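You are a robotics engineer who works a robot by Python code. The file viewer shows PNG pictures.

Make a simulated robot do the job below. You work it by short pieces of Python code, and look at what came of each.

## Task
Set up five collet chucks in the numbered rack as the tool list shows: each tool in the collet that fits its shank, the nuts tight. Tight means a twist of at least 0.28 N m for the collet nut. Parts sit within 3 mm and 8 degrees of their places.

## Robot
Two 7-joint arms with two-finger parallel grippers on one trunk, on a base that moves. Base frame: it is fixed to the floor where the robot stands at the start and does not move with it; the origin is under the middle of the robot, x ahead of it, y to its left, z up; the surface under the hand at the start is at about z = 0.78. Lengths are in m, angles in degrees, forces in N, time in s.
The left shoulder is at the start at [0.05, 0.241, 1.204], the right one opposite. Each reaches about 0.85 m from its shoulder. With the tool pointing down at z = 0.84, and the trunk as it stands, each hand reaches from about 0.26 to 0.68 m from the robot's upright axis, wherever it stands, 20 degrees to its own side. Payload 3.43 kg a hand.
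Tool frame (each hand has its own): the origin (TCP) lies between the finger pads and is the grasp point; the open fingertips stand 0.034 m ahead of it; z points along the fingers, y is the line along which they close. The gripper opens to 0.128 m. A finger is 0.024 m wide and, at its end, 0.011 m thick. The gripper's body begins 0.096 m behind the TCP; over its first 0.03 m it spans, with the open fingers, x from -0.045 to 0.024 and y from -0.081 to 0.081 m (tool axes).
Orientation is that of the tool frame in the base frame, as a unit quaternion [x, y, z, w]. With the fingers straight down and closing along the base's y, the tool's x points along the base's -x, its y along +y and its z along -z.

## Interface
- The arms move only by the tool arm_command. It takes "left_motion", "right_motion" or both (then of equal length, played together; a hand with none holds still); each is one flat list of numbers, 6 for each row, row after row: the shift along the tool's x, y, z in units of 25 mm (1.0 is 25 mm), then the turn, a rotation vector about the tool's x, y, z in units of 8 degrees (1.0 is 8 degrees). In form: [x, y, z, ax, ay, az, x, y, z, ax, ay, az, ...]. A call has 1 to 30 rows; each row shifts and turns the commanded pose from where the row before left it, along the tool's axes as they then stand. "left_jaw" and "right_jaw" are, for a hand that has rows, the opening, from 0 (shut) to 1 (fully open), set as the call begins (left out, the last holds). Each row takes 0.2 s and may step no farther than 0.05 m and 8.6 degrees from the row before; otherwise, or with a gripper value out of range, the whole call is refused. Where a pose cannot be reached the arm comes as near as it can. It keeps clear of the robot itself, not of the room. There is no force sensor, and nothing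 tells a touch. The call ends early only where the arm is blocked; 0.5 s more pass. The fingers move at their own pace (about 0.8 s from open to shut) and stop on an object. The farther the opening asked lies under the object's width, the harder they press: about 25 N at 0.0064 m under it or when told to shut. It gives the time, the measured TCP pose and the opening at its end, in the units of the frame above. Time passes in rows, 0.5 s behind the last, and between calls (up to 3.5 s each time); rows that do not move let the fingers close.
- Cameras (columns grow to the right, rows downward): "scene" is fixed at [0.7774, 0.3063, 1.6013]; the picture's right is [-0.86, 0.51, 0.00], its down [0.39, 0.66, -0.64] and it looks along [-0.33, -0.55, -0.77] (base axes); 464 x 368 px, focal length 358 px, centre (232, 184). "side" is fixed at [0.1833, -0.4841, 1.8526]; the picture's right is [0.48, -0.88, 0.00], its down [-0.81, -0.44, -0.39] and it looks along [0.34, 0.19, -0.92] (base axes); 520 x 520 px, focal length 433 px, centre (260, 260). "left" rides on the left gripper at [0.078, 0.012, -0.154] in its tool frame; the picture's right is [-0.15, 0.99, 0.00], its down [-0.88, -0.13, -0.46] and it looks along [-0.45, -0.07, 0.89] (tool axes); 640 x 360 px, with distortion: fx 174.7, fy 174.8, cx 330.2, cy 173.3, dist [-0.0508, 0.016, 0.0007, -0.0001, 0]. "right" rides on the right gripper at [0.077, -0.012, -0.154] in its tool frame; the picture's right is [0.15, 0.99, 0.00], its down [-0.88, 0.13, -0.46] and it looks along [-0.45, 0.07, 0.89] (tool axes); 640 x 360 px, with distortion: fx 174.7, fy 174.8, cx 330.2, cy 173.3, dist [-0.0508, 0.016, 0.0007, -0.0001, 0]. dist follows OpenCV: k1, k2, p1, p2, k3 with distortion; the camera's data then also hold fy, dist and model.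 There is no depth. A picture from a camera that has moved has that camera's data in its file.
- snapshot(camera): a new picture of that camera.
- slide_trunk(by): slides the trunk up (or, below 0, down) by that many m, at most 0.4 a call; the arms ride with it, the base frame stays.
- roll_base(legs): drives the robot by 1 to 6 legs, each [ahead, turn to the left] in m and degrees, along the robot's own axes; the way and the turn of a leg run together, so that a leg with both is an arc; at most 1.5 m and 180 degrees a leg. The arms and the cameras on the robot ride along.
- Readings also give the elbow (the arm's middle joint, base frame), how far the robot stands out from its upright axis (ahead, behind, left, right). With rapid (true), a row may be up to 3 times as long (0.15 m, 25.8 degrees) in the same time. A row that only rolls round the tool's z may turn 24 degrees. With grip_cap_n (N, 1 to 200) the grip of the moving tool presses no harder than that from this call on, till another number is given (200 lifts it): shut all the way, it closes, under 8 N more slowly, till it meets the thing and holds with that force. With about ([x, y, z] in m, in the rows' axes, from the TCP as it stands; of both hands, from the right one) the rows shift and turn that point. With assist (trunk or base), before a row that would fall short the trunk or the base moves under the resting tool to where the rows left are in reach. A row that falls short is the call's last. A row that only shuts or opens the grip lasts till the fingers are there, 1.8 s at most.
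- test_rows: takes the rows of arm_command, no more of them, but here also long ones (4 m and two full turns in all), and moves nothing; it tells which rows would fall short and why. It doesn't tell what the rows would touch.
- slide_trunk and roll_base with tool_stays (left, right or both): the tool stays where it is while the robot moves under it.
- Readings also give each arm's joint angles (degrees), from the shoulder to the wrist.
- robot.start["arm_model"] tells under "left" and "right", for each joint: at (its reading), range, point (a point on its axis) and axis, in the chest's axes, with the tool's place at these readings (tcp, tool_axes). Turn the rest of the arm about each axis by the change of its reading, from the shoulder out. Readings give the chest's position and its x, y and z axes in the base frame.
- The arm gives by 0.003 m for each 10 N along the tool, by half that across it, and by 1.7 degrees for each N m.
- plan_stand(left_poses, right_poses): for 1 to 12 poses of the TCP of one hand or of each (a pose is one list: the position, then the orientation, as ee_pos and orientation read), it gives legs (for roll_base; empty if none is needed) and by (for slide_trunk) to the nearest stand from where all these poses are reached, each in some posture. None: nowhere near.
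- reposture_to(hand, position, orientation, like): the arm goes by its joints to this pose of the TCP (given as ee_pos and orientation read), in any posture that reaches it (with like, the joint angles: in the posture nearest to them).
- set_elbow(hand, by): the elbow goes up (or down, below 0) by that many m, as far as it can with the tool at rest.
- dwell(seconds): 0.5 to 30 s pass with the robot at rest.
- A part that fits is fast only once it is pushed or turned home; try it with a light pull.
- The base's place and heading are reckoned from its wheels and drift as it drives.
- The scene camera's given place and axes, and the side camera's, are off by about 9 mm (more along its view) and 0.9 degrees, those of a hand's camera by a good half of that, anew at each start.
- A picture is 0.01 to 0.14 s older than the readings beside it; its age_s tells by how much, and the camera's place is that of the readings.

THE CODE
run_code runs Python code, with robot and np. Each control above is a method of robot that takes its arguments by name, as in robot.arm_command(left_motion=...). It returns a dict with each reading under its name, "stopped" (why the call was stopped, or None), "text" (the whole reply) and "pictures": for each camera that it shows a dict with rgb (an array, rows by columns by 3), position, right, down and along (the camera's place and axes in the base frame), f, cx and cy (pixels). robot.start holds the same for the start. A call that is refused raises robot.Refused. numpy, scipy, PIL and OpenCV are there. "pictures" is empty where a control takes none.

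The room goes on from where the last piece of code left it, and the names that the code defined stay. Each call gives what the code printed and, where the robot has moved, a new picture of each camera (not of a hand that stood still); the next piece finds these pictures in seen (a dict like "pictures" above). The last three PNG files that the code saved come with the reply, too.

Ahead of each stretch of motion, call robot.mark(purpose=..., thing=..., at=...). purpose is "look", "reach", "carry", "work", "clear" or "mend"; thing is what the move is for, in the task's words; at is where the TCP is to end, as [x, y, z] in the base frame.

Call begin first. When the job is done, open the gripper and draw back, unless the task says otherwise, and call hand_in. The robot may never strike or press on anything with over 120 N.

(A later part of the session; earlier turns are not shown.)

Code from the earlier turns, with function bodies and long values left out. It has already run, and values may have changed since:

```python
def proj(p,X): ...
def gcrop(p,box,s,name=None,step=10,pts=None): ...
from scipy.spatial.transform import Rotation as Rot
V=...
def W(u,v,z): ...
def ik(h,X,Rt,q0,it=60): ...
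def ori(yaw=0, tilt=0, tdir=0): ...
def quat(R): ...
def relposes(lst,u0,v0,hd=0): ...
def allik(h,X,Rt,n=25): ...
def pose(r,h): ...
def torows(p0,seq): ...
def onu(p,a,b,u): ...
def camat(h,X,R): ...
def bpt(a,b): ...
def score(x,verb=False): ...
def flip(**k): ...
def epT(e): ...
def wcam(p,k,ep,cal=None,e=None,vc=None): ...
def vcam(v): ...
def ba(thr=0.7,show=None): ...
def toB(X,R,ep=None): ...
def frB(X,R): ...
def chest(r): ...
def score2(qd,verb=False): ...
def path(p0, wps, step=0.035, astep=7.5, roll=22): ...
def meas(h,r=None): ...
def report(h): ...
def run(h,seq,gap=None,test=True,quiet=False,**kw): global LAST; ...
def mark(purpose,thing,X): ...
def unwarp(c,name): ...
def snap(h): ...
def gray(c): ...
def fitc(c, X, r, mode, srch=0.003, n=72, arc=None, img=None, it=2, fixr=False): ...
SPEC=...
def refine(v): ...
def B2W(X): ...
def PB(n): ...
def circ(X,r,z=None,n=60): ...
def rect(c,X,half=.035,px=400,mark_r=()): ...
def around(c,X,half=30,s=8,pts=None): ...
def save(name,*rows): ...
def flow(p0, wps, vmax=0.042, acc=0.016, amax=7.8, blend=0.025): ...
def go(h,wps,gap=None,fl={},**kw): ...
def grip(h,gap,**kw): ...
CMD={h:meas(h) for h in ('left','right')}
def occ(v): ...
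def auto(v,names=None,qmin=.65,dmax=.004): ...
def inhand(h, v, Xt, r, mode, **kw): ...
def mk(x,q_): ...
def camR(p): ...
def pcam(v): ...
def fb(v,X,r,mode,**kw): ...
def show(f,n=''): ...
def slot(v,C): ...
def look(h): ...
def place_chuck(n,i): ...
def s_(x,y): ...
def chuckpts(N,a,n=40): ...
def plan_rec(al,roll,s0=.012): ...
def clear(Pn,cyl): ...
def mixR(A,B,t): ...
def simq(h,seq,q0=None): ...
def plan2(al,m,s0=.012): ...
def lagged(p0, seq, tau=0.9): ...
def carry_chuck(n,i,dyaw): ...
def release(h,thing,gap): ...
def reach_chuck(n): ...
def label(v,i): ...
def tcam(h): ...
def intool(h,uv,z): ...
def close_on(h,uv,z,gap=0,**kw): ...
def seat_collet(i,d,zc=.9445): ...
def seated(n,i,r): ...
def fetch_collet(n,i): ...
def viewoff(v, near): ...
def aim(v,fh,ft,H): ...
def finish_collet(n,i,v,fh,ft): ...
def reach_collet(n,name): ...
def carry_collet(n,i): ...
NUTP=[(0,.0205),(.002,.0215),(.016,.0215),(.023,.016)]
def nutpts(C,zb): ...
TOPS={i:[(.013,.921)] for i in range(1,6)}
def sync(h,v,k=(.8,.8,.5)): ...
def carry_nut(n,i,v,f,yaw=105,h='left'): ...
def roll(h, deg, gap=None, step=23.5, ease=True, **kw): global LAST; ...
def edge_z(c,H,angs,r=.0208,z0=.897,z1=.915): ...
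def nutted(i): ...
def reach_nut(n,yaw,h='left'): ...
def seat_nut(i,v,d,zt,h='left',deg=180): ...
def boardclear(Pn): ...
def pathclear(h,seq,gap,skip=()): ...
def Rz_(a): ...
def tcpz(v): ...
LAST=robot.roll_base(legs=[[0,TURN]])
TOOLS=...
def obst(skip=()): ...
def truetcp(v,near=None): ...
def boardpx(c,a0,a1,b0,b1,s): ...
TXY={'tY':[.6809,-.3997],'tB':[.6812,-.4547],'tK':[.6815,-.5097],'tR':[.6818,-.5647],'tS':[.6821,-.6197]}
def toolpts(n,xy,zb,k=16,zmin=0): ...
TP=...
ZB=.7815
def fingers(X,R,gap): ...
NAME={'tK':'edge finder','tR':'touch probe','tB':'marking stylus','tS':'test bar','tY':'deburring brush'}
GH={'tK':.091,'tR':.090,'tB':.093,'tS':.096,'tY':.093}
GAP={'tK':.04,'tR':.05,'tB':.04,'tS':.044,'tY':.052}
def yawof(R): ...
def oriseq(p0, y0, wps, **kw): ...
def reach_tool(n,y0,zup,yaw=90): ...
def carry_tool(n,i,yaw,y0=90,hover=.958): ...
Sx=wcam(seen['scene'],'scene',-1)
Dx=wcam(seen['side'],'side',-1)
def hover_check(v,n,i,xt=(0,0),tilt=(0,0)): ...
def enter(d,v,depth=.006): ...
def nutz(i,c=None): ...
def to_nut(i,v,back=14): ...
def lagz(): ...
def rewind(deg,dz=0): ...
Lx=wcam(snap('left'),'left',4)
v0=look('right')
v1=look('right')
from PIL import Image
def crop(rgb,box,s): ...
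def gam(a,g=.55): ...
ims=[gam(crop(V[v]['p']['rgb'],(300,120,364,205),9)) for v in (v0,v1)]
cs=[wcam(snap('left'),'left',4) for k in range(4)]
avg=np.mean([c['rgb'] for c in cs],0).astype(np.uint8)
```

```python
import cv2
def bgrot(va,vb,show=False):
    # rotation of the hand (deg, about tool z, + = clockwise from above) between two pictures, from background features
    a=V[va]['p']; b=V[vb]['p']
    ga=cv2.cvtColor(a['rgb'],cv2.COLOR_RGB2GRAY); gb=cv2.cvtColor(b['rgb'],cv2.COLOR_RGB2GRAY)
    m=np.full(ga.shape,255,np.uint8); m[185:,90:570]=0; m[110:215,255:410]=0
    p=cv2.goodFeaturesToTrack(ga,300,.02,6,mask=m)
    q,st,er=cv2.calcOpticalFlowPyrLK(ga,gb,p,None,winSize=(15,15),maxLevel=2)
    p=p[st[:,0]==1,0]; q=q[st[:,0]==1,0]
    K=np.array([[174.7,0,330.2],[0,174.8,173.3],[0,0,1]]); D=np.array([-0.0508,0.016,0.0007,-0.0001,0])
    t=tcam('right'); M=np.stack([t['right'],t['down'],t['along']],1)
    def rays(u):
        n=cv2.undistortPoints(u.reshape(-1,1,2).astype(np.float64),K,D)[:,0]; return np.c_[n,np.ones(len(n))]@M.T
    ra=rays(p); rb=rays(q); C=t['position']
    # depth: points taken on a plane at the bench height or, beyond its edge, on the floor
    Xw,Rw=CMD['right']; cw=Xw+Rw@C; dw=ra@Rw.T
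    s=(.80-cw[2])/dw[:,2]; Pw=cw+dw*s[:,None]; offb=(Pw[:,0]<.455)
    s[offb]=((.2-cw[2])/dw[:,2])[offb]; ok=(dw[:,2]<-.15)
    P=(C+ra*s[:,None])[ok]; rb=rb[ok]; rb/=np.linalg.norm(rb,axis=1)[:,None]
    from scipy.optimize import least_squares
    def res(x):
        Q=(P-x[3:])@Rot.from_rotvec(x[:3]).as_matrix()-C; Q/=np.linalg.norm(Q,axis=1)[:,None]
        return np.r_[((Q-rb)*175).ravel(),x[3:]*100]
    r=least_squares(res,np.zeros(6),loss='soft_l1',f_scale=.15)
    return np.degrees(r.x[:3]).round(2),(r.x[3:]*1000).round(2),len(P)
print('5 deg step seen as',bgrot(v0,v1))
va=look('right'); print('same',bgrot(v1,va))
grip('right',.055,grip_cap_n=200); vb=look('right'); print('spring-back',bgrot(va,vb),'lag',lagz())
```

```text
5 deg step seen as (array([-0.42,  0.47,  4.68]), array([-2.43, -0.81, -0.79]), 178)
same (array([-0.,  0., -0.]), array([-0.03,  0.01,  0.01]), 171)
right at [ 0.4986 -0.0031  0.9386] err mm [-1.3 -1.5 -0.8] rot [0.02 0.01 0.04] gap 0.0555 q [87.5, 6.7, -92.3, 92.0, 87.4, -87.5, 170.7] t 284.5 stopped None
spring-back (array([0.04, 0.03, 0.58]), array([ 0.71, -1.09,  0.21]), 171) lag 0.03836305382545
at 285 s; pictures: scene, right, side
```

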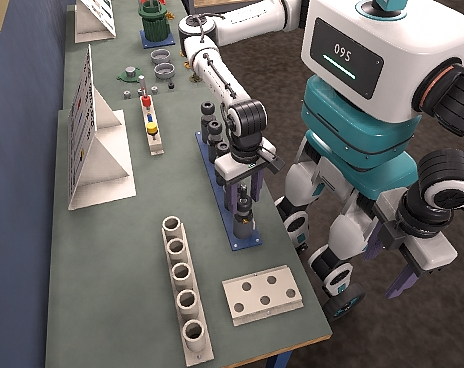

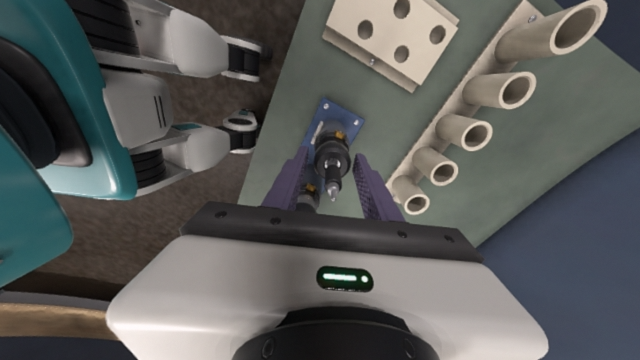

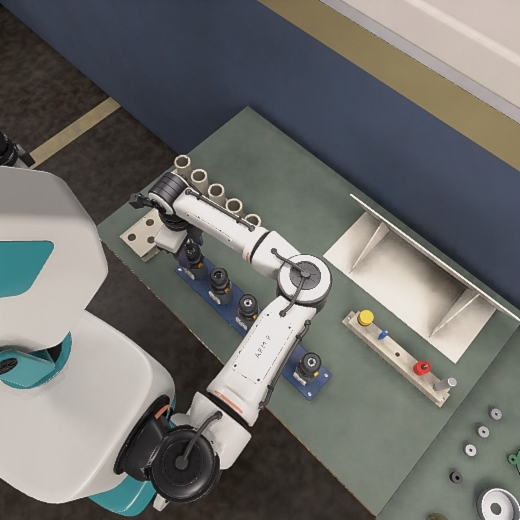

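```python
print(TP['tK'],NUTP)
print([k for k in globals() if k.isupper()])
X,R=CMD['right']; print(X, tcpz(vb))
def spiral(h,deg,dz,gap=None,step=23.5):
    # roll about the tool's z while sinking by dz (rows that also shift may turn only 8.6 deg, so the sink rides on the eased end rows)
    X,R=CMD[h]; s=np.sign(deg); n=int(np.ceil((abs(deg)-16)/step)); rows=[[0,0,dz/2/.025,0,0,s]]+[[0,0,0,0,0,(deg-16*s)/n/8]]*n+[[0,0,dz/2/.025,0,0,s]]
    rows=[float(x) for r in rows for x in r]; global LAST
    t=robot.test_rows(**{h+'_motion':rows})
    if 'every row is in reach' not in t['text']: raise RuntimeError(t['text'])
    a={h+'_motion':rows}
    if gap is not None: a[h+'_jaw']=float(np.clip(gap/0.128,0,1))
    LAST=robot.arm_command(**a); CMD[h]=(X+R@[0,0,dz],R@Rot.from_euler('z',deg,degrees=True).as_matrix()); report(h)
    if LAST['stopped']: print(LAST['text'])
mark('work','collet nut',X-[0,0,.008])
spiral('right',-100,.008)
grip('right',0); print('lag',lagz())
roll('right',50); print('lag',lagz()); w1=look('right')
```

```text
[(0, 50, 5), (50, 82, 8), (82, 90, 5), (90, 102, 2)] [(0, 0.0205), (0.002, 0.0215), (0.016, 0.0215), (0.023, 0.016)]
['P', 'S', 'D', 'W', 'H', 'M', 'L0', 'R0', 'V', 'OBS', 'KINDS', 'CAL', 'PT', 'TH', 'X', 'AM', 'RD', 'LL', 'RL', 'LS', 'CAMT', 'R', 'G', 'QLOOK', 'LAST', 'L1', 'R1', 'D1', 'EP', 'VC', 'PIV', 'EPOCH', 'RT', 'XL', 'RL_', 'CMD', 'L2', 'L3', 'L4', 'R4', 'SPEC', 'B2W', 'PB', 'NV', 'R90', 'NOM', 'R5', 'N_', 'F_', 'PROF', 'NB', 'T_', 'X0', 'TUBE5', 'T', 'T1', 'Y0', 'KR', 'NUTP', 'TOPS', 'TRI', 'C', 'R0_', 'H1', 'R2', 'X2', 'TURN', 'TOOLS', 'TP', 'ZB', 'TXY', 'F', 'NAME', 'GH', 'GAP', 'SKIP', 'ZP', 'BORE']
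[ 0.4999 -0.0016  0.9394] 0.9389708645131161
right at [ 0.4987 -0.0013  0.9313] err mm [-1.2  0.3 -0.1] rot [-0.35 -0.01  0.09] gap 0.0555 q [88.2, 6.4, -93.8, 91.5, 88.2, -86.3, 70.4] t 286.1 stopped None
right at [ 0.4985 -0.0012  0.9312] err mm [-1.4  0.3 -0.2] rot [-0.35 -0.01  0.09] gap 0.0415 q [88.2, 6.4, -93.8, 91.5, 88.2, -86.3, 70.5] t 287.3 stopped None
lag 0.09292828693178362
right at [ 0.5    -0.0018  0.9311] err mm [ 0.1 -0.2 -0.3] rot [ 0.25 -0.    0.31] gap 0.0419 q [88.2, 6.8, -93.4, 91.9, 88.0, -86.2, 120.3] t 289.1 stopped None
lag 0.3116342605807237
at 289 s; pictures: scene, right, side
```

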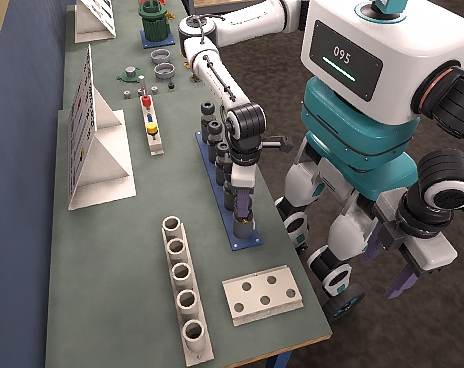

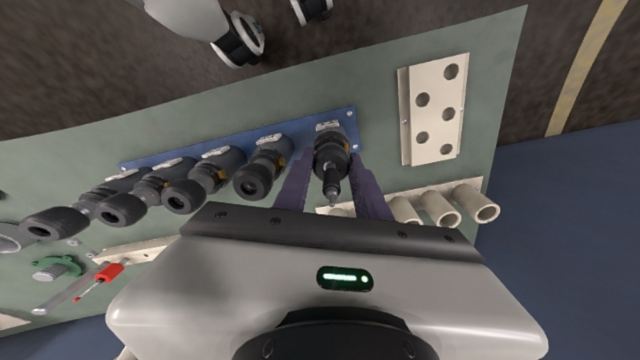

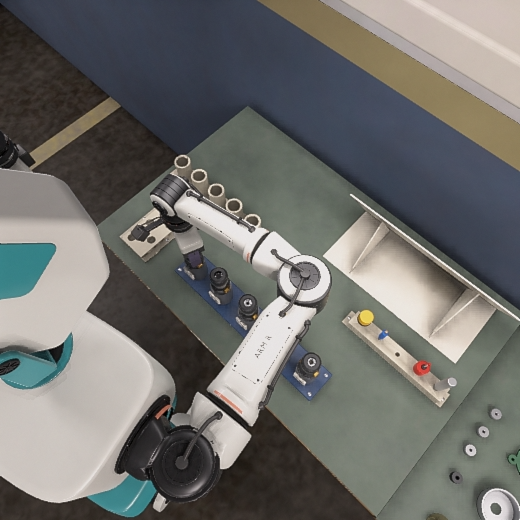

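```python
roll('right',49.5); print('lag',lagz()); w2=look('right')
print('against unloaded (expect -0.5 for no load)',bgrot(vb,w2))
c=wcam(snap('left'),'left',4); print([round(nutz(i,c),4) for i in range(1,6)])
Image.fromarray(gam(crop(c['rgb'],(157,195,257,275),10),.7)).save('b.png')
```

```text
right at [ 0.4988 -0.003   0.9305] err mm [-1.2 -1.5 -0.9] rot [ 0.07 -0.15  0.59] gap 0.0427 q [87.2, 6.8, -92.9, 91.9, 86.9, -86.9, 169.4] t 290.3 stopped None
lag 0.5937857894385603
against unloaded (expect -0.5 for no load) (array([-0.08,  0.04, -2.23]), array([-0.78,  1.68,  9.07]), 184)
[np.float64(0.8999), np.float64(0.9051), np.float64(0.9048), np.float64(0.9046), np.float64(0.9043)]
at 290 s; pictures: scene, right, side, b.png
```

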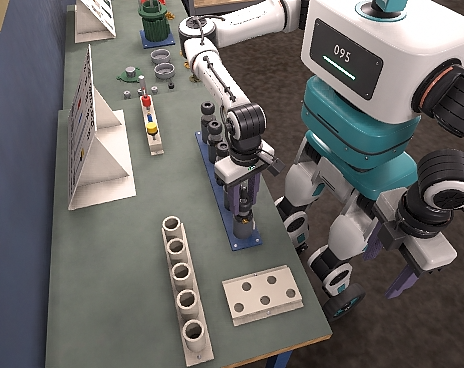

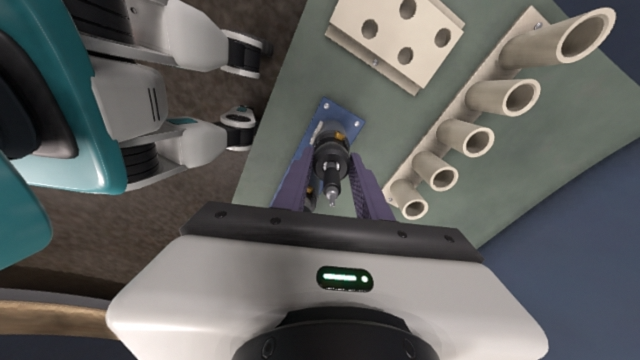

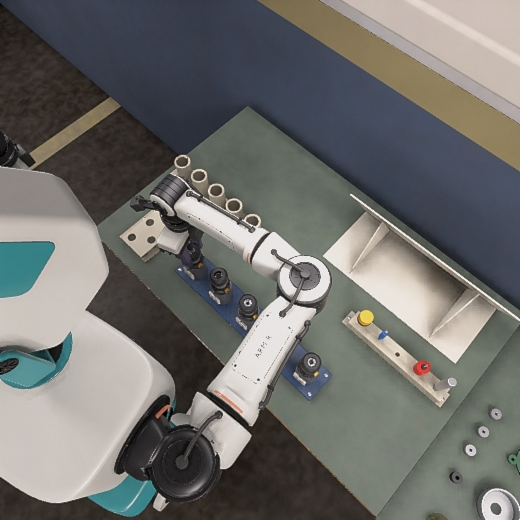

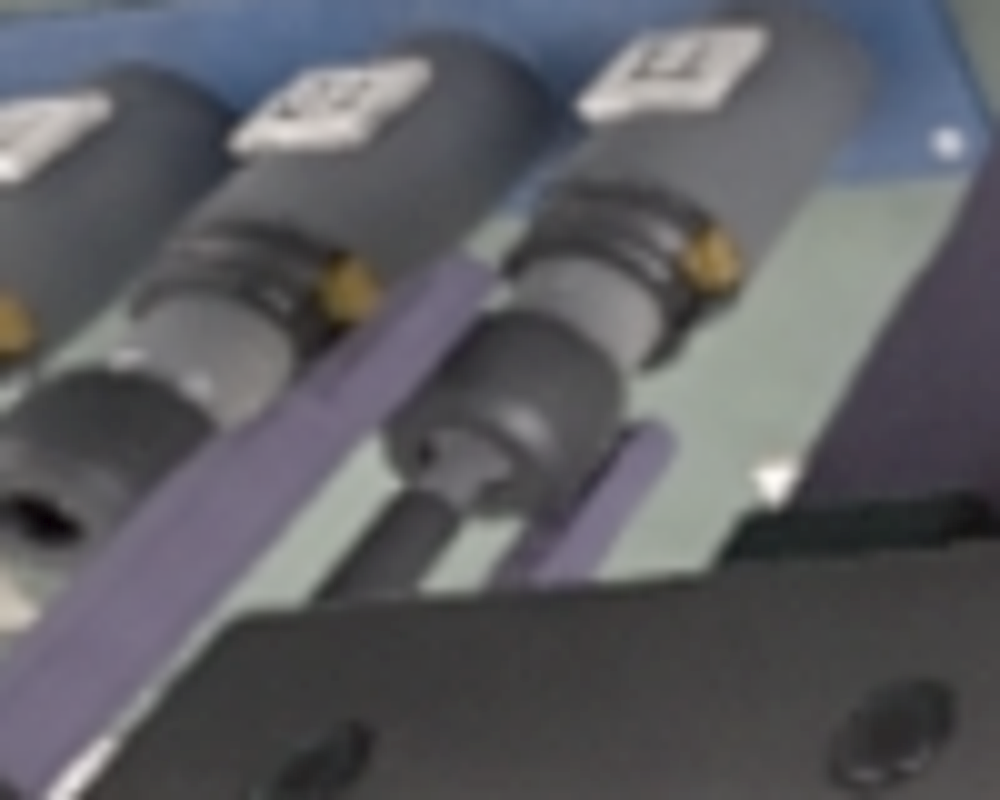

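```python
va=look('right'); print('settle',bgrot(w2,va))
mark('clear','collet nut',CMD['right'][0]); grip('right',.058); vc=look('right'); print('spring-back',bgrot(va,vc),'lag',lagz())
auto(vc); print(yawof(CMD['right'][1]), TOPS, TOOLS.keys(), TP, GH, GAP, list(SPEC))
```

```text
settle (array([-0.  ,  0.  , -0.01]), array([-0.02,  0.01,  0.03]), 188)
right at [ 0.498  -0.0027  0.9291] err mm [-2.  -1.2 -2.3] rot [ 0.06 -0.15  0.27] gap 0.0574 q [87.1, 6.7, -92.9, 91.9, 86.9, -86.9, 170.0] t 291.0 stopped None
spring-back (array([-0.05,  0.05,  1.4 ]), array([ 0.15, -1.16,  0.33]), 180) lag 0.26992100811843467
R105 [('sLF', [-0.2, -0.4])]
-70.50000000000011 {1: [(0.022, 0.931), (0.008, 0.989)], 2: [(0.022, 0.931)], 3: [(0.022, 0.931)], 4: [(0.022, 0.931)], 5: [(0.022, 0.931)]} dict_keys(['tR', 'tB', 'tS', 'tY']) {'tK': [(0, 50, 5), (50, 82, 8), (82, 90, 5), (90, 102, 2)], 'tR': [(0, 50, 6), (50, 78, 15), (78, 84, 6), (111, 117, 3)], 'tB': [(0, 50, 3), (50, 88, 7), (88, 98, 3)], 'tS': [(0, 50, 7), (50, 124, 10)], 'tY': [(0, 50, 4), (50, 62, 7), (62, 69, 16), (69, 88, 15.5)]} {'tK': 0.091, 'tR': 0.09, 'tB': 0.093, 'tS': 0.096, 'tY': 0.093} {'tK': 0.04, 'tR': 0.05, 'tB': 0.04, 'tS': 0.044, 'tY': 0.052} ['sLF', 'sLB', 'sRF', 'sRB', 'm4', 'm3', 'm2', 'm1', 'm5']
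at 291 s; pictures: scene, right, side
```

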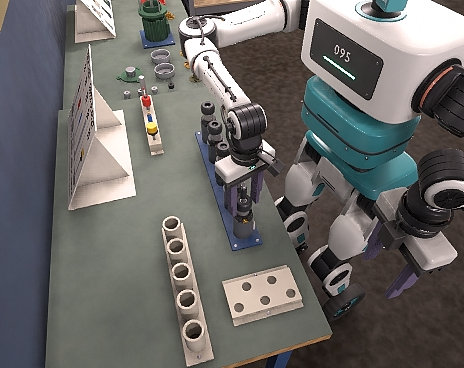

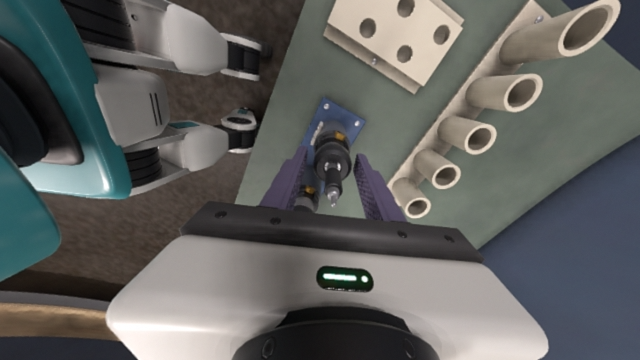

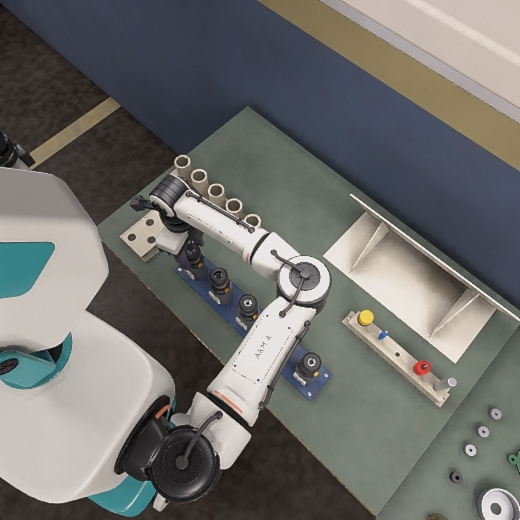

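```python
SPEC.pop('m1',None); SKIP=[1]
v=reach_tool('tR',-70.5,1.05)
n='tR'; off,k=viewoff(v,np.r_[TXY[n],.85]); print(off*1000,k,tcpz(v))
c=pcam(v); pts=toolpts(n,TXY[n]+off[:2],ZB,zmin=.8)
gcrop(c,(300,120,364,200),11,'a.png',step=5,pts=proj(c,pts))
gcrop(c,(300,120,364,200),11,'b.png',step=5)
```

```text
26 clear 0.02595659251030287
right at [ 0.6818 -0.5646  0.8715] err mm [-0.   0.1  0. ] rot [-0.07  0.08 -0.05] gap 0.0574 q [72.9, 74.2, -84.7, 75.0, 88.3, -78.2, -74.9] t 296.6 stopped None
R106 []
[0. 0. 0.] 0 0.8721170353872212
at 297 s; pictures: scene, right, side, a.png, b.png
```

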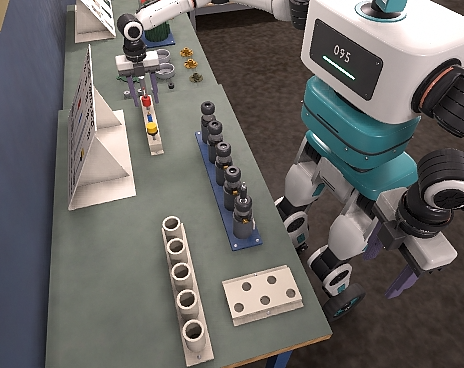

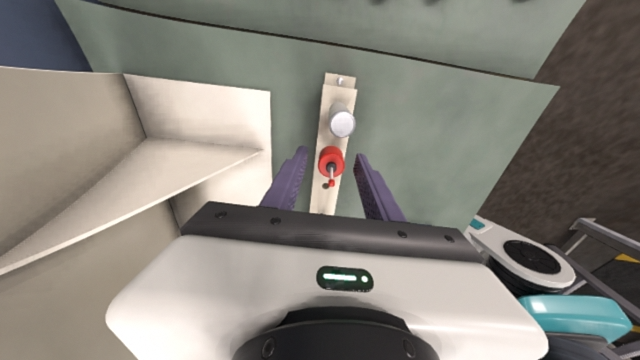

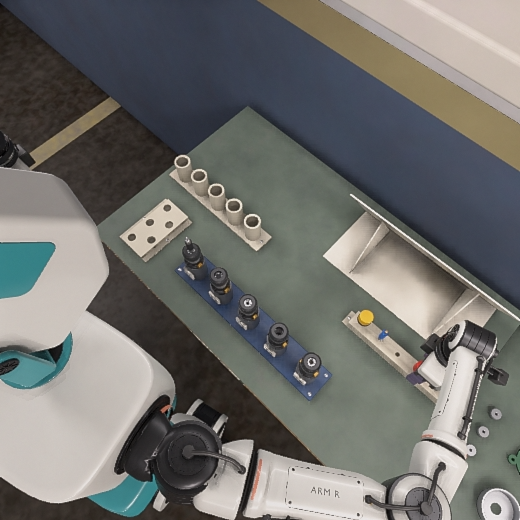

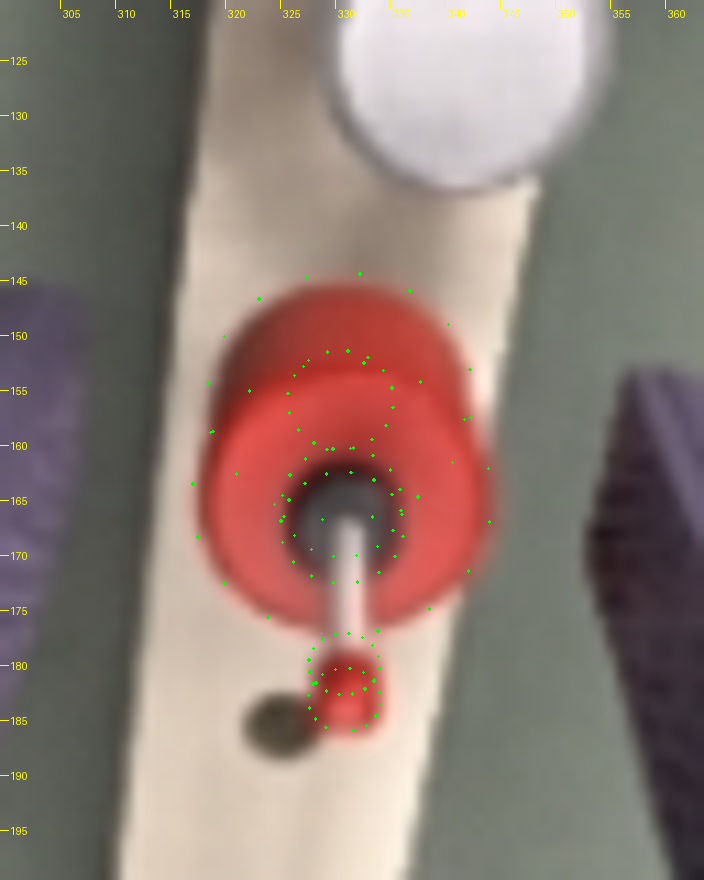

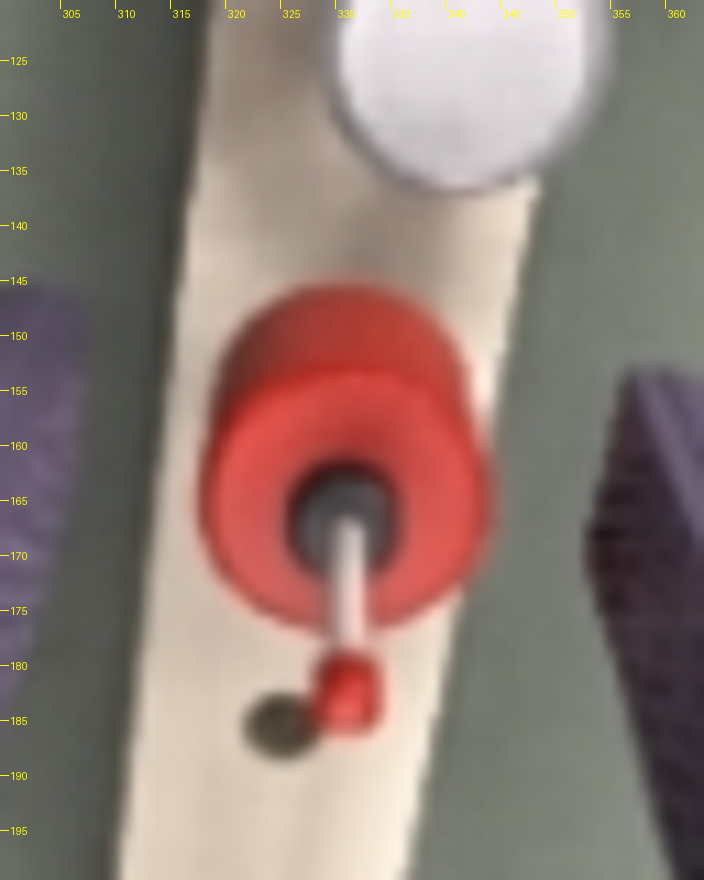

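```python
zg=.8475; uv=proj(pcam(v),B2W([*TXY[n]+off[:2],zg]))[0]+[.3,.7]; ZP=tcpz(v); close_on('right',uv,tcpz(v)-zg)
assert .026<LAST['right_finger_gap']<.032
v=carry_tool(n,2,250)
d=hover_check(v,n,2)
```

```text
centre by [ 0.1 -0.1  0. ]
gap 0.0292
24 clear 0.028626357293651483 tip 0.027000000000000024
right at [ 0.4966 -0.0944  1.0482] err mm [-3.   1.1 -0.4] rot [-0.32 -0.3  -0.17] gap 0.0292 q [95.7, 22.8, -80.5, 108.0, 98.6, -99.7, -149.2] t 303.2 stopped None
R107 [('sLF', [-0.2, -0.7]), ('sLB', [-0.5, -0.7])]
bore [ 0.4994 -0.0951  0.919 ] r 6.3 q 0.60 [331.16 136.92]
tip [ 0.498  -0.0958  0.9576] shift [  1.34   0.7  -38.64]
at 303 s; pictures: scene, right, side, a.png, b.png
```

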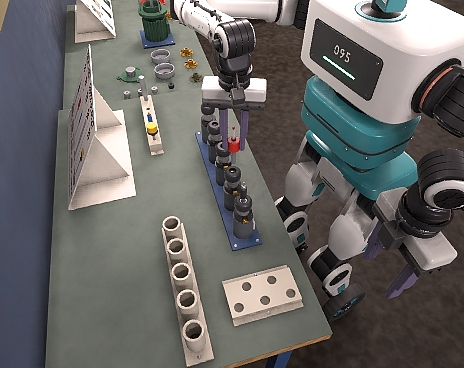

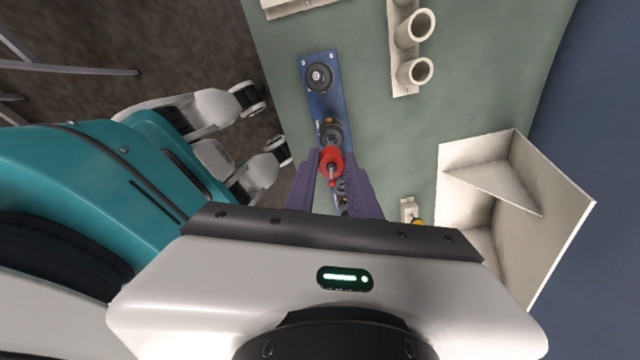

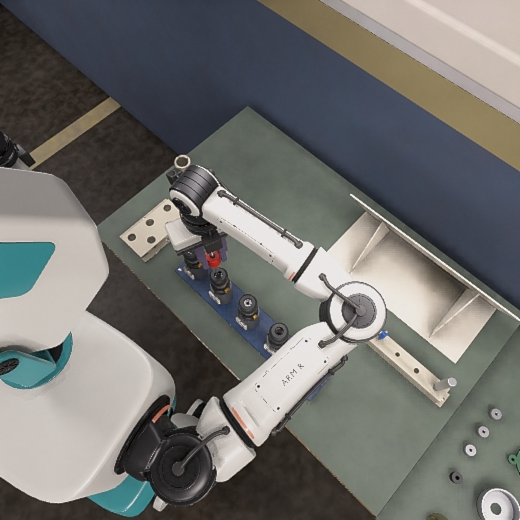

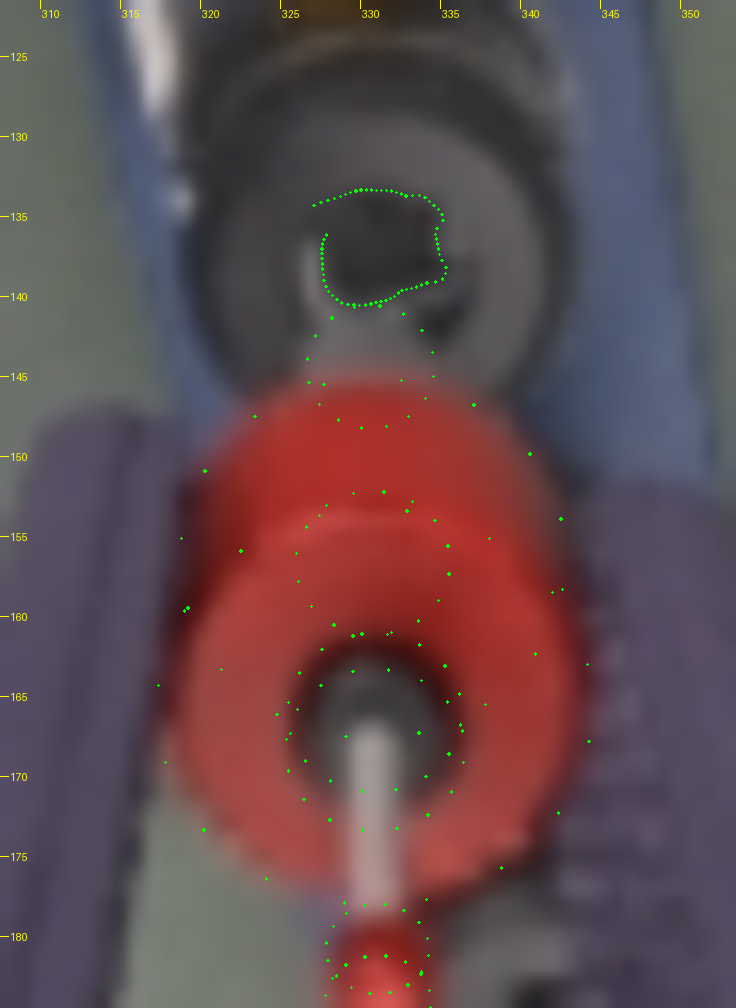

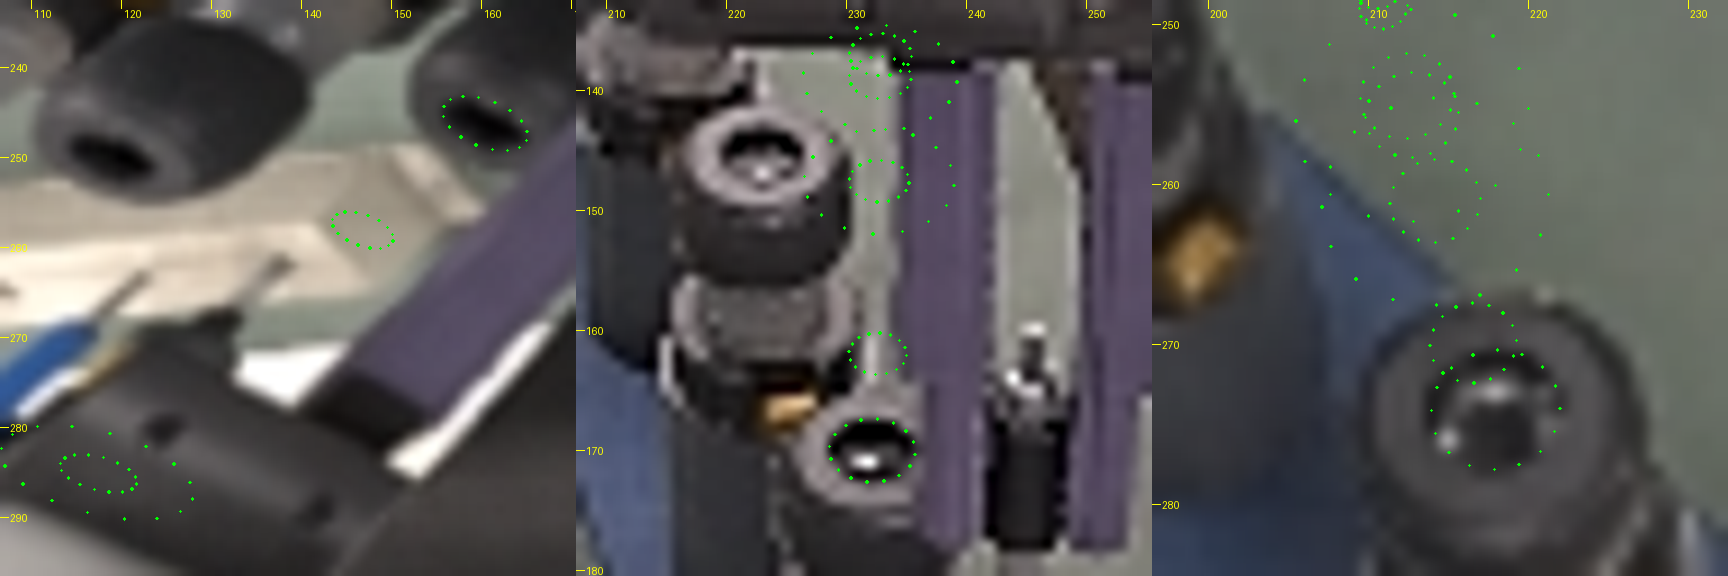

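```python
def fresh():
    global Lx,Sx,Dx
    Lx=wcam(snap('left'),'left',4); Sx=wcam(snap('scene'),'scene',-1); Dx=wcam(snap('side'),'side',-1)
fresh(); d=hover_check(v,n,2)
c=pcam(v); off,k=viewoff(v,PB('m2')); print(off*1000)
H=PB('m2')+off; dz=0
pts=np.vstack([nutpts(H,.9049),circ(H,.0092,.9279,24),circ(H,.006,.9192,24)])
im=c['rgb'].copy(); c2=dict(c); c2['rgb']=gam(im,.5)
gcrop(c2,(312,118,350,156),24,'c.png',step=5,pts=proj(c,pts))
print(PB('m2'))
```

```text
bore [ 0.4994 -0.0951  0.919 ] r 6.3 q 0.60 [331.16 136.92]
tip [ 0.498  -0.0958  0.9576] shift [  1.34   0.7  -38.64]
[-0.3341 -0.7399  0.    ]
[ 0.4997 -0.0954  0.9288]
at 303 s; pictures: a.png, b.png, c.png
```

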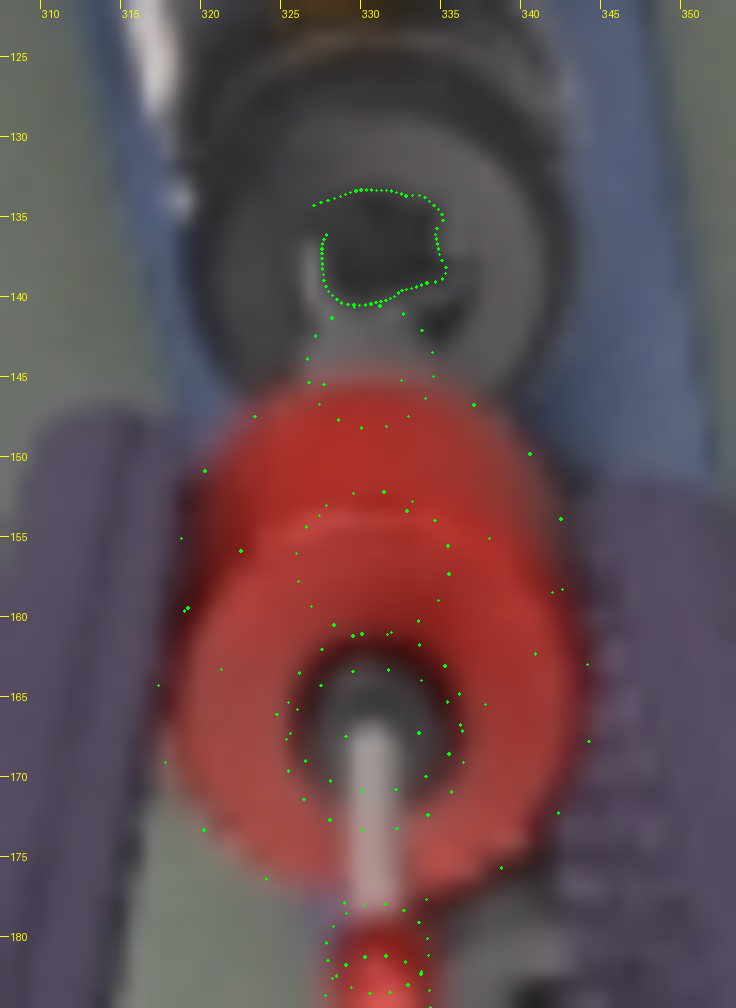

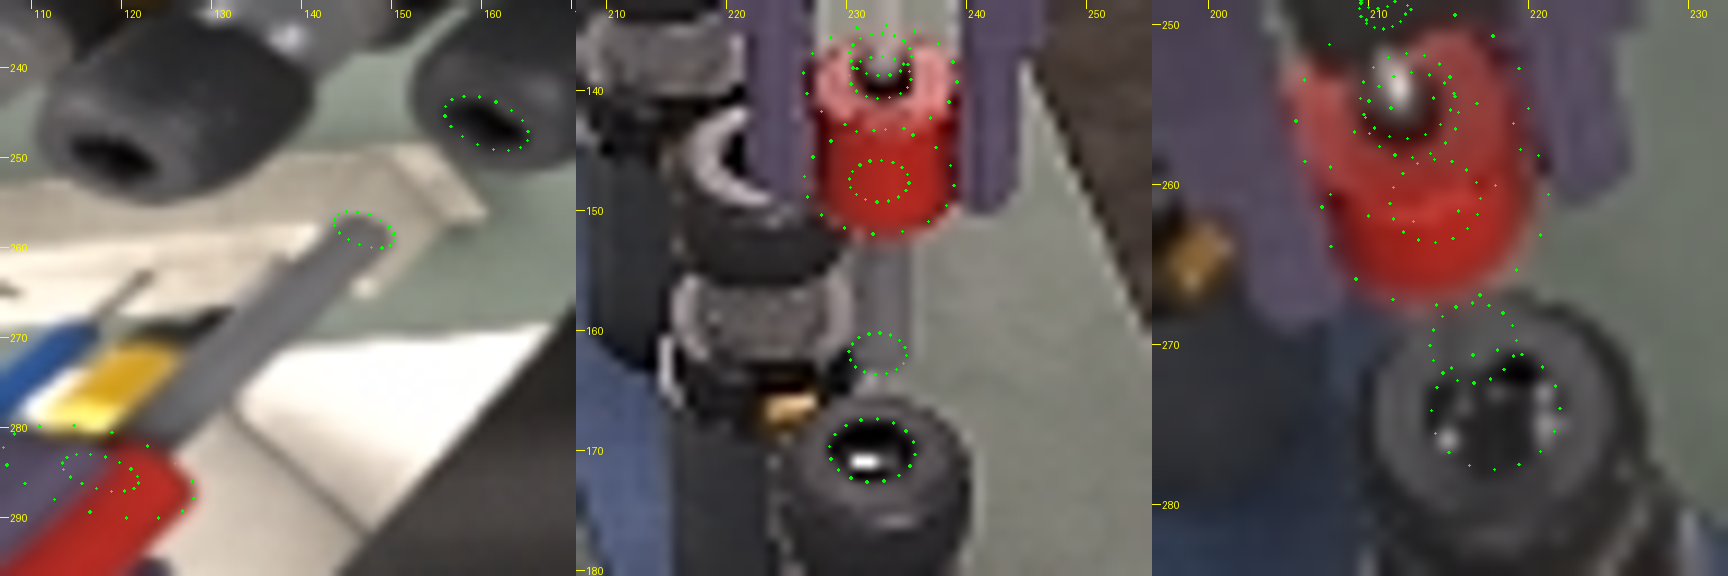

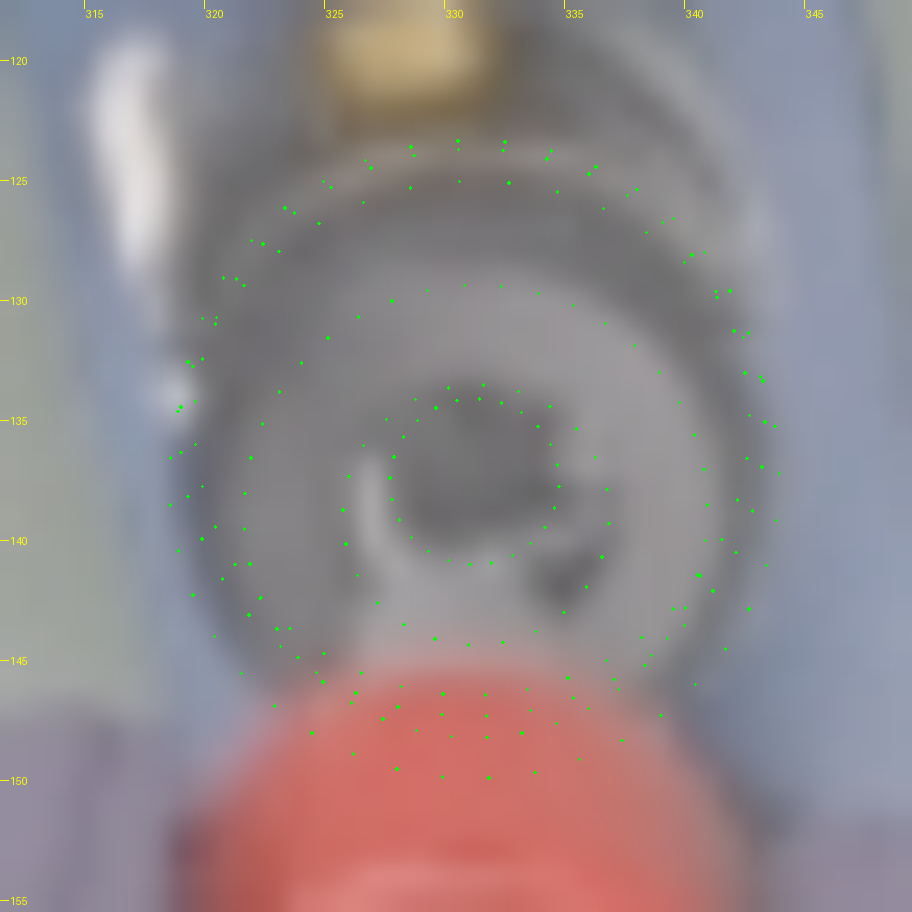

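```python
d=np.array([.0017,.0003,0]); v2,lag,ez=enter(d,v)
def seat(ez):
    X0,Re=CMD['right']; gh=ZP-ZB
    go('right',[(np.r_[X0[:2],.894+gh-ez],Re,.008),(np.r_[X0[:2],.8835+gh-ez],Re,.005)])
    v3=look('right'); print('tip z',tcpz(v3)-gh,'held back by mm',(tcpz(v3)-CMD['right'][0][2]-ez)*1000); return v3
if lag<.0025: v3=seat(ez)
fresh(); H=PB('m2'); pts=toolpts(n,H[:2],.886,zmin=.93); ctr=np.r_[H[:2],.95]
save('b.png',[around(Lx,ctr,32,9,pts)[:576,:576],around(Sx,ctr,24,12,pts),around(Dx,ctr,18,16,pts)])
```

```text
right at [ 0.4985 -0.0964  1.0042] err mm [-2.8 -1.3  0.2] rot [-0.16 -0.31  0.34] gap 0.0292 q [91.1, 23.5, -83.7, 109.4, 93.1, -96.3, -149.9] t 304.9 stopped None
tip z 0.9137812468617398 held back by mm 0.5812468617398814
right at [ 0.5005 -0.0956  0.9777] err mm [-0.9 -0.4  3.4] rot [-0.16 -0.31  0.34] gap 0.0292 q [89.8, 23.7, -86.7, 109.7, 90.9, -93.3, -150.0] t 306.1 stopped None
tip z 0.8866812468617397 held back by mm 3.181246861739706
at 306 s; pictures: scene, right, side, b.png
```

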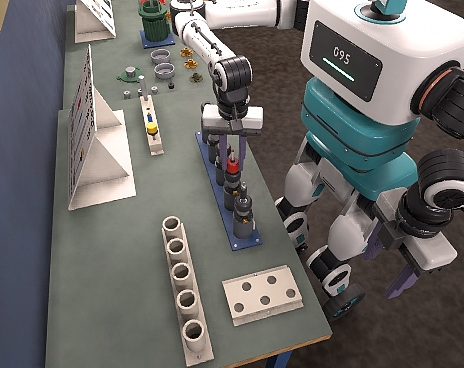

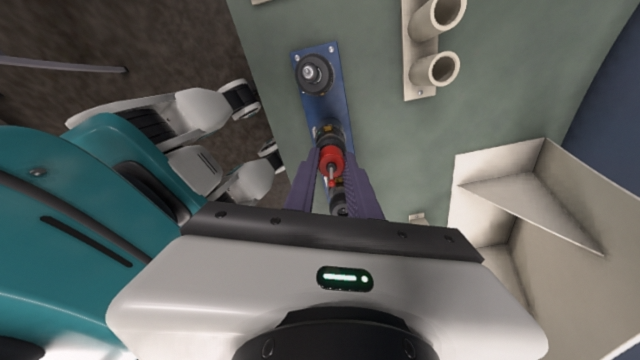

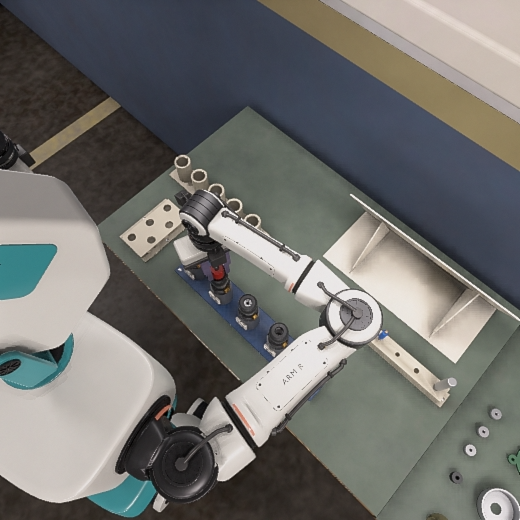

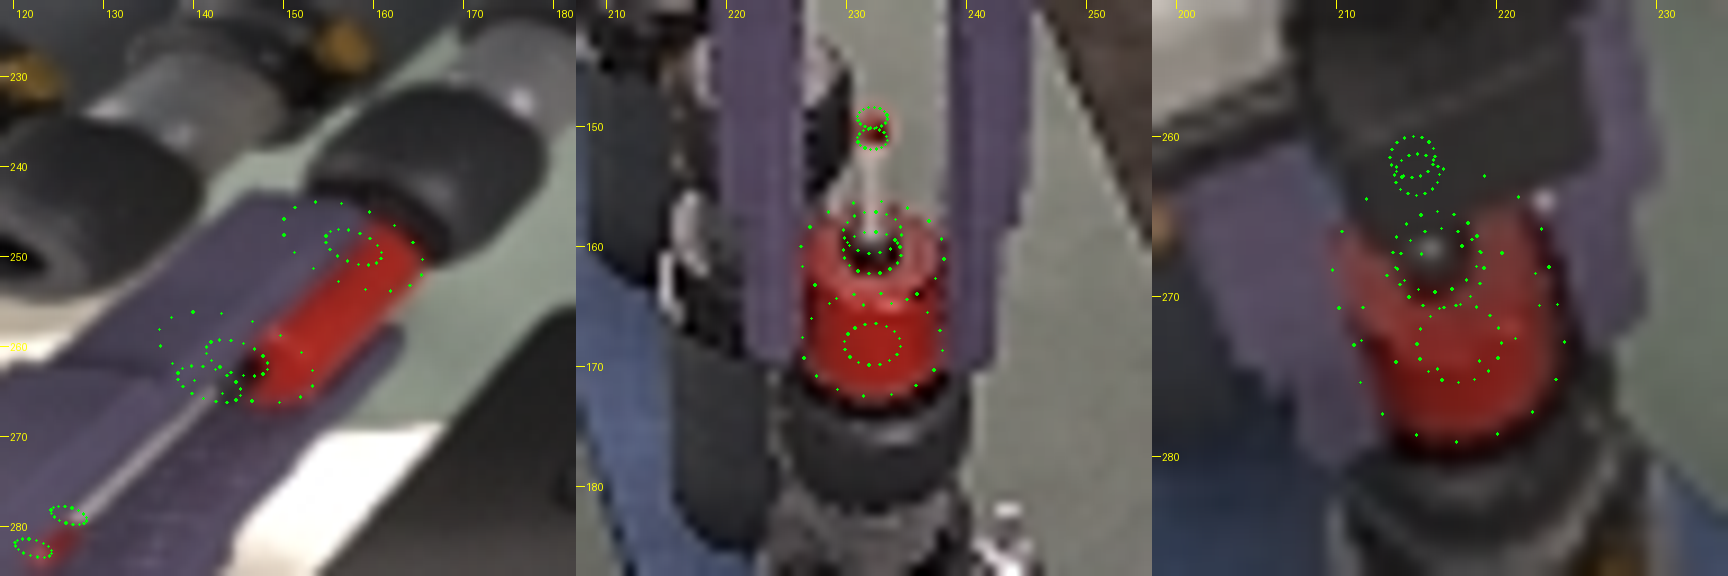

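```python
def to_nut(i,v,back=14,z=.933):
    H=PB('m%d'%i); Xt,_=truetcp(v,H); X0,Re=CMD['right']; Xe=X0+np.r_[H[:2]-Xt[:2],z-(X0[2]+ez)]; print('to nut',((Xe-X0)*1000).round(1)); assert np.linalg.norm((Xe-X0)[:2])<.004
    mark('reach','collet nut',Xe)
    go('right',[(Xe,Rz_(back)@Re,.016)],quiet=True); report('right'); e0=lagz()
    mark('work','collet nut',Xe); grip('right',0); return e0
def q7(): return LAST['right_joint angles'][6]
def heights(): 
    c=wcam(snap('left'),'left',4); return [round(float(nutz(i,c)),4) for i in range(1,6)]
def let_go(n,i):
    mark('clear',NAME[n],CMD['right'][0]); grip('right',.058,quiet=True); SPEC.pop('m%d'%i,None); v=look('right'); auto(v)
    top=.886+TP[n][-1][1]/1000; rr=max(r for a,b,r in TP[n][1:]); zr=max(b for a,b,r in TP[n] if r>=rr-1)
    TOPS[i]=[(.022,.931),(rr/1000,.887+zr/1000),(TP[n][-1][2]/1000+.002,top+.001)]; return v
v5=let_go(n,2); print(TOPS[2]); to_nut(2,v5,back=q7()+167)
TOT=180; print(heights())
for k in range(4):
    if k: rewind(335)
    roll('right',335); TOT+=335; print('==',TOT,'lag',round(lagz(),2),'gap',LAST['right_finger_gap'],heights())
    if lagz()>.45 and LAST['right_finger_gap']>.0418: break
```

```text
R110 [('sLF', [-0.6, -1.0]), ('sLB', [-1.0, -1.1])]
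[(0.022, 0.931), (0.015, 0.965), (0.005, 1.004)]
to nut [ -0.   -1.1 -41.1]
right at [ 0.4983 -0.0962  0.9321] err mm [-3.1  0.  -1.1] rot [-0.29 -0.19  0.39] gap 0.0584 q [85.1, 23.8, -91.1, 109.6, 84.7, -89.0, -167.2] t 308.1 stopped None
right at [ 0.4986 -0.0961  0.9321] err mm [-2.8  0.1 -1.1] rot [-0.38 -0.11  0.14] gap 0.0415 q [85.1, 23.8, -91.0, 109.5, 84.7, -89.0, -167.0] t 309.4 stopped None
[0.8999, 0.9048, 0.9049, 0.9046, 0.9043]
right at [ 0.5006 -0.0983  0.9324] err mm [-0.7 -2.1 -0.8] rot [-0.19  0.11 -0.06] gap 0.0412 q [70.4, 22.5, -75.2, 109.8, 75.1, -102.5, 165.5] t 313.7 stopped None
== 515 lag -0.06 gap 0.0412 [0.9002, 0.9047, 0.9048, 0.9048, 0.9044]
right at [ 0.5003 -0.098   0.934 ] err mm [-1.  -1.8  0.8] rot [-0.09 -0.49  0.23] gap 0.0548 q [85.2, 24.2, -91.3, 110.1, 84.4, -88.5, -167.1] t 318.8 stopped None
gap 0.0417 lag 0.3929143604348809
right at [ 0.4993 -0.0977  0.9324] err mm [-2.  -1.5 -0.8] rot [ 0.12 -0.04  0.11] gap 0.0418 q [70.4, 22.7, -75.4, 109.9, 75.0, -102.0, 165.5] t 324.1 stopped None
== 850 lag 0.11 gap 0.0418 [0.8997, 0.9028, 0.9047, 0.9046, 0.9043]
right at [ 0.4992 -0.0985  0.9337] err mm [-2.1 -2.3  0.5] rot [-0.04 -0.24  0.39] gap 0.0548 q [85.1, 24.2, -91.3, 110.0, 84.4, -88.5, -167.1] t 329.4 stopped None
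gap 0.0423 lag 0.2328057060665799
right at [ 0.5    -0.0969  0.9322] err mm [-1.3 -0.7 -1. ] rot [ 0.07 -0.14  0.18] gap 0.0423 q [71.2, 22.8, -76.0, 109.9, 75.6, -101.6, 165.6] t 334.2 stopped None
== 1185 lag 0.18 gap 0.0423 [0.9, 0.9018, 0.9049, 0.9048, 0.9043]
right at [ 0.4995 -0.0978  0.9335] err mm [-1.8 -1.6  0.3] rot [-0.02 -0.4   0.23] gap 0.0554 q [85.7, 24.3, -91.3, 110.2, 84.8, -88.5, -167.1] t 338.9 stopped None
gap 0.0423 lag 0.23278746056203564
right at [ 0.499  -0.0966  0.9336] err mm [-2.3 -0.4  0.4] rot [0.02 0.01 0.67] gap 0.0419 q [71.3, 22.6, -76.0, 109.8, 75.7, -101.7, 165.1] t 344.0 stopped None
== 1520 lag 0.67 gap 0.0419 [0.8998, 0.8999, 0.9049, 0.9046, 0.9043]
at 344 s; pictures: scene, right, side
```

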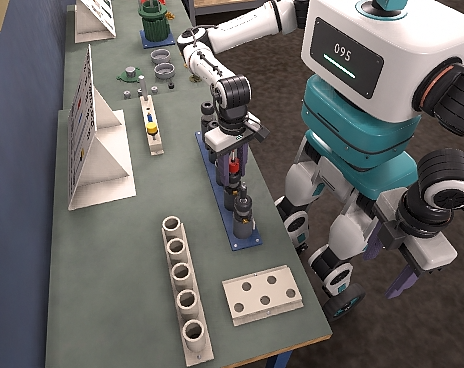

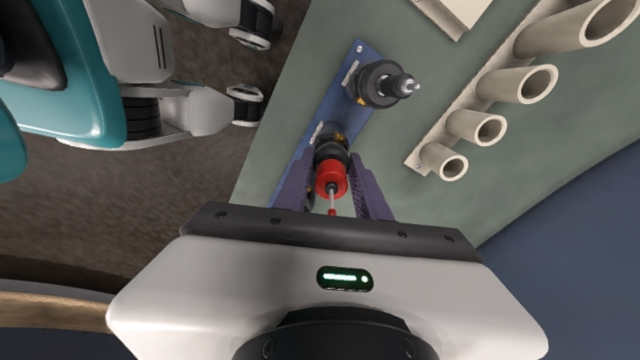

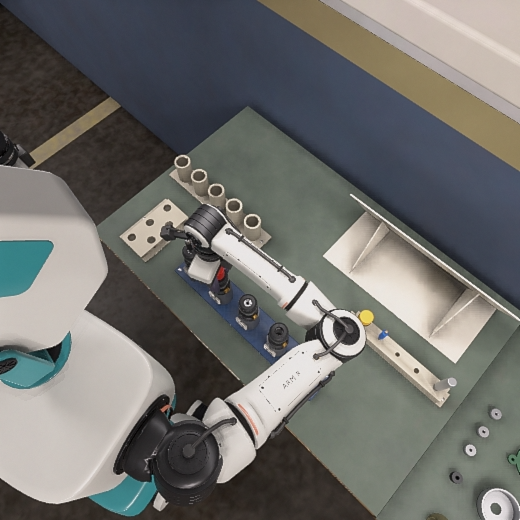

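```python
def unload(gap=.058):
    va=look('right'); qa=q7(); mark('clear','collet nut',CMD['right'][0]); grip('right',gap,quiet=True); vb=look('right')
    r=bgrot(va,vb); print('spring-back',r,'q7',round(q7()-qa,2),'lag',round(lagz(),2),'twist N m',round(r[0][2]/1.7,2)); return vb,r[0][2]
vb,sb=unload()
```

```text
spring-back (array([-0.09, -0.01,  0.48]), array([-0.  , -0.1 ,  1.71]), 130) q7 0.5 lag 0.27 twist N m 0.28
at 345 s; pictures: scene, right, side
```

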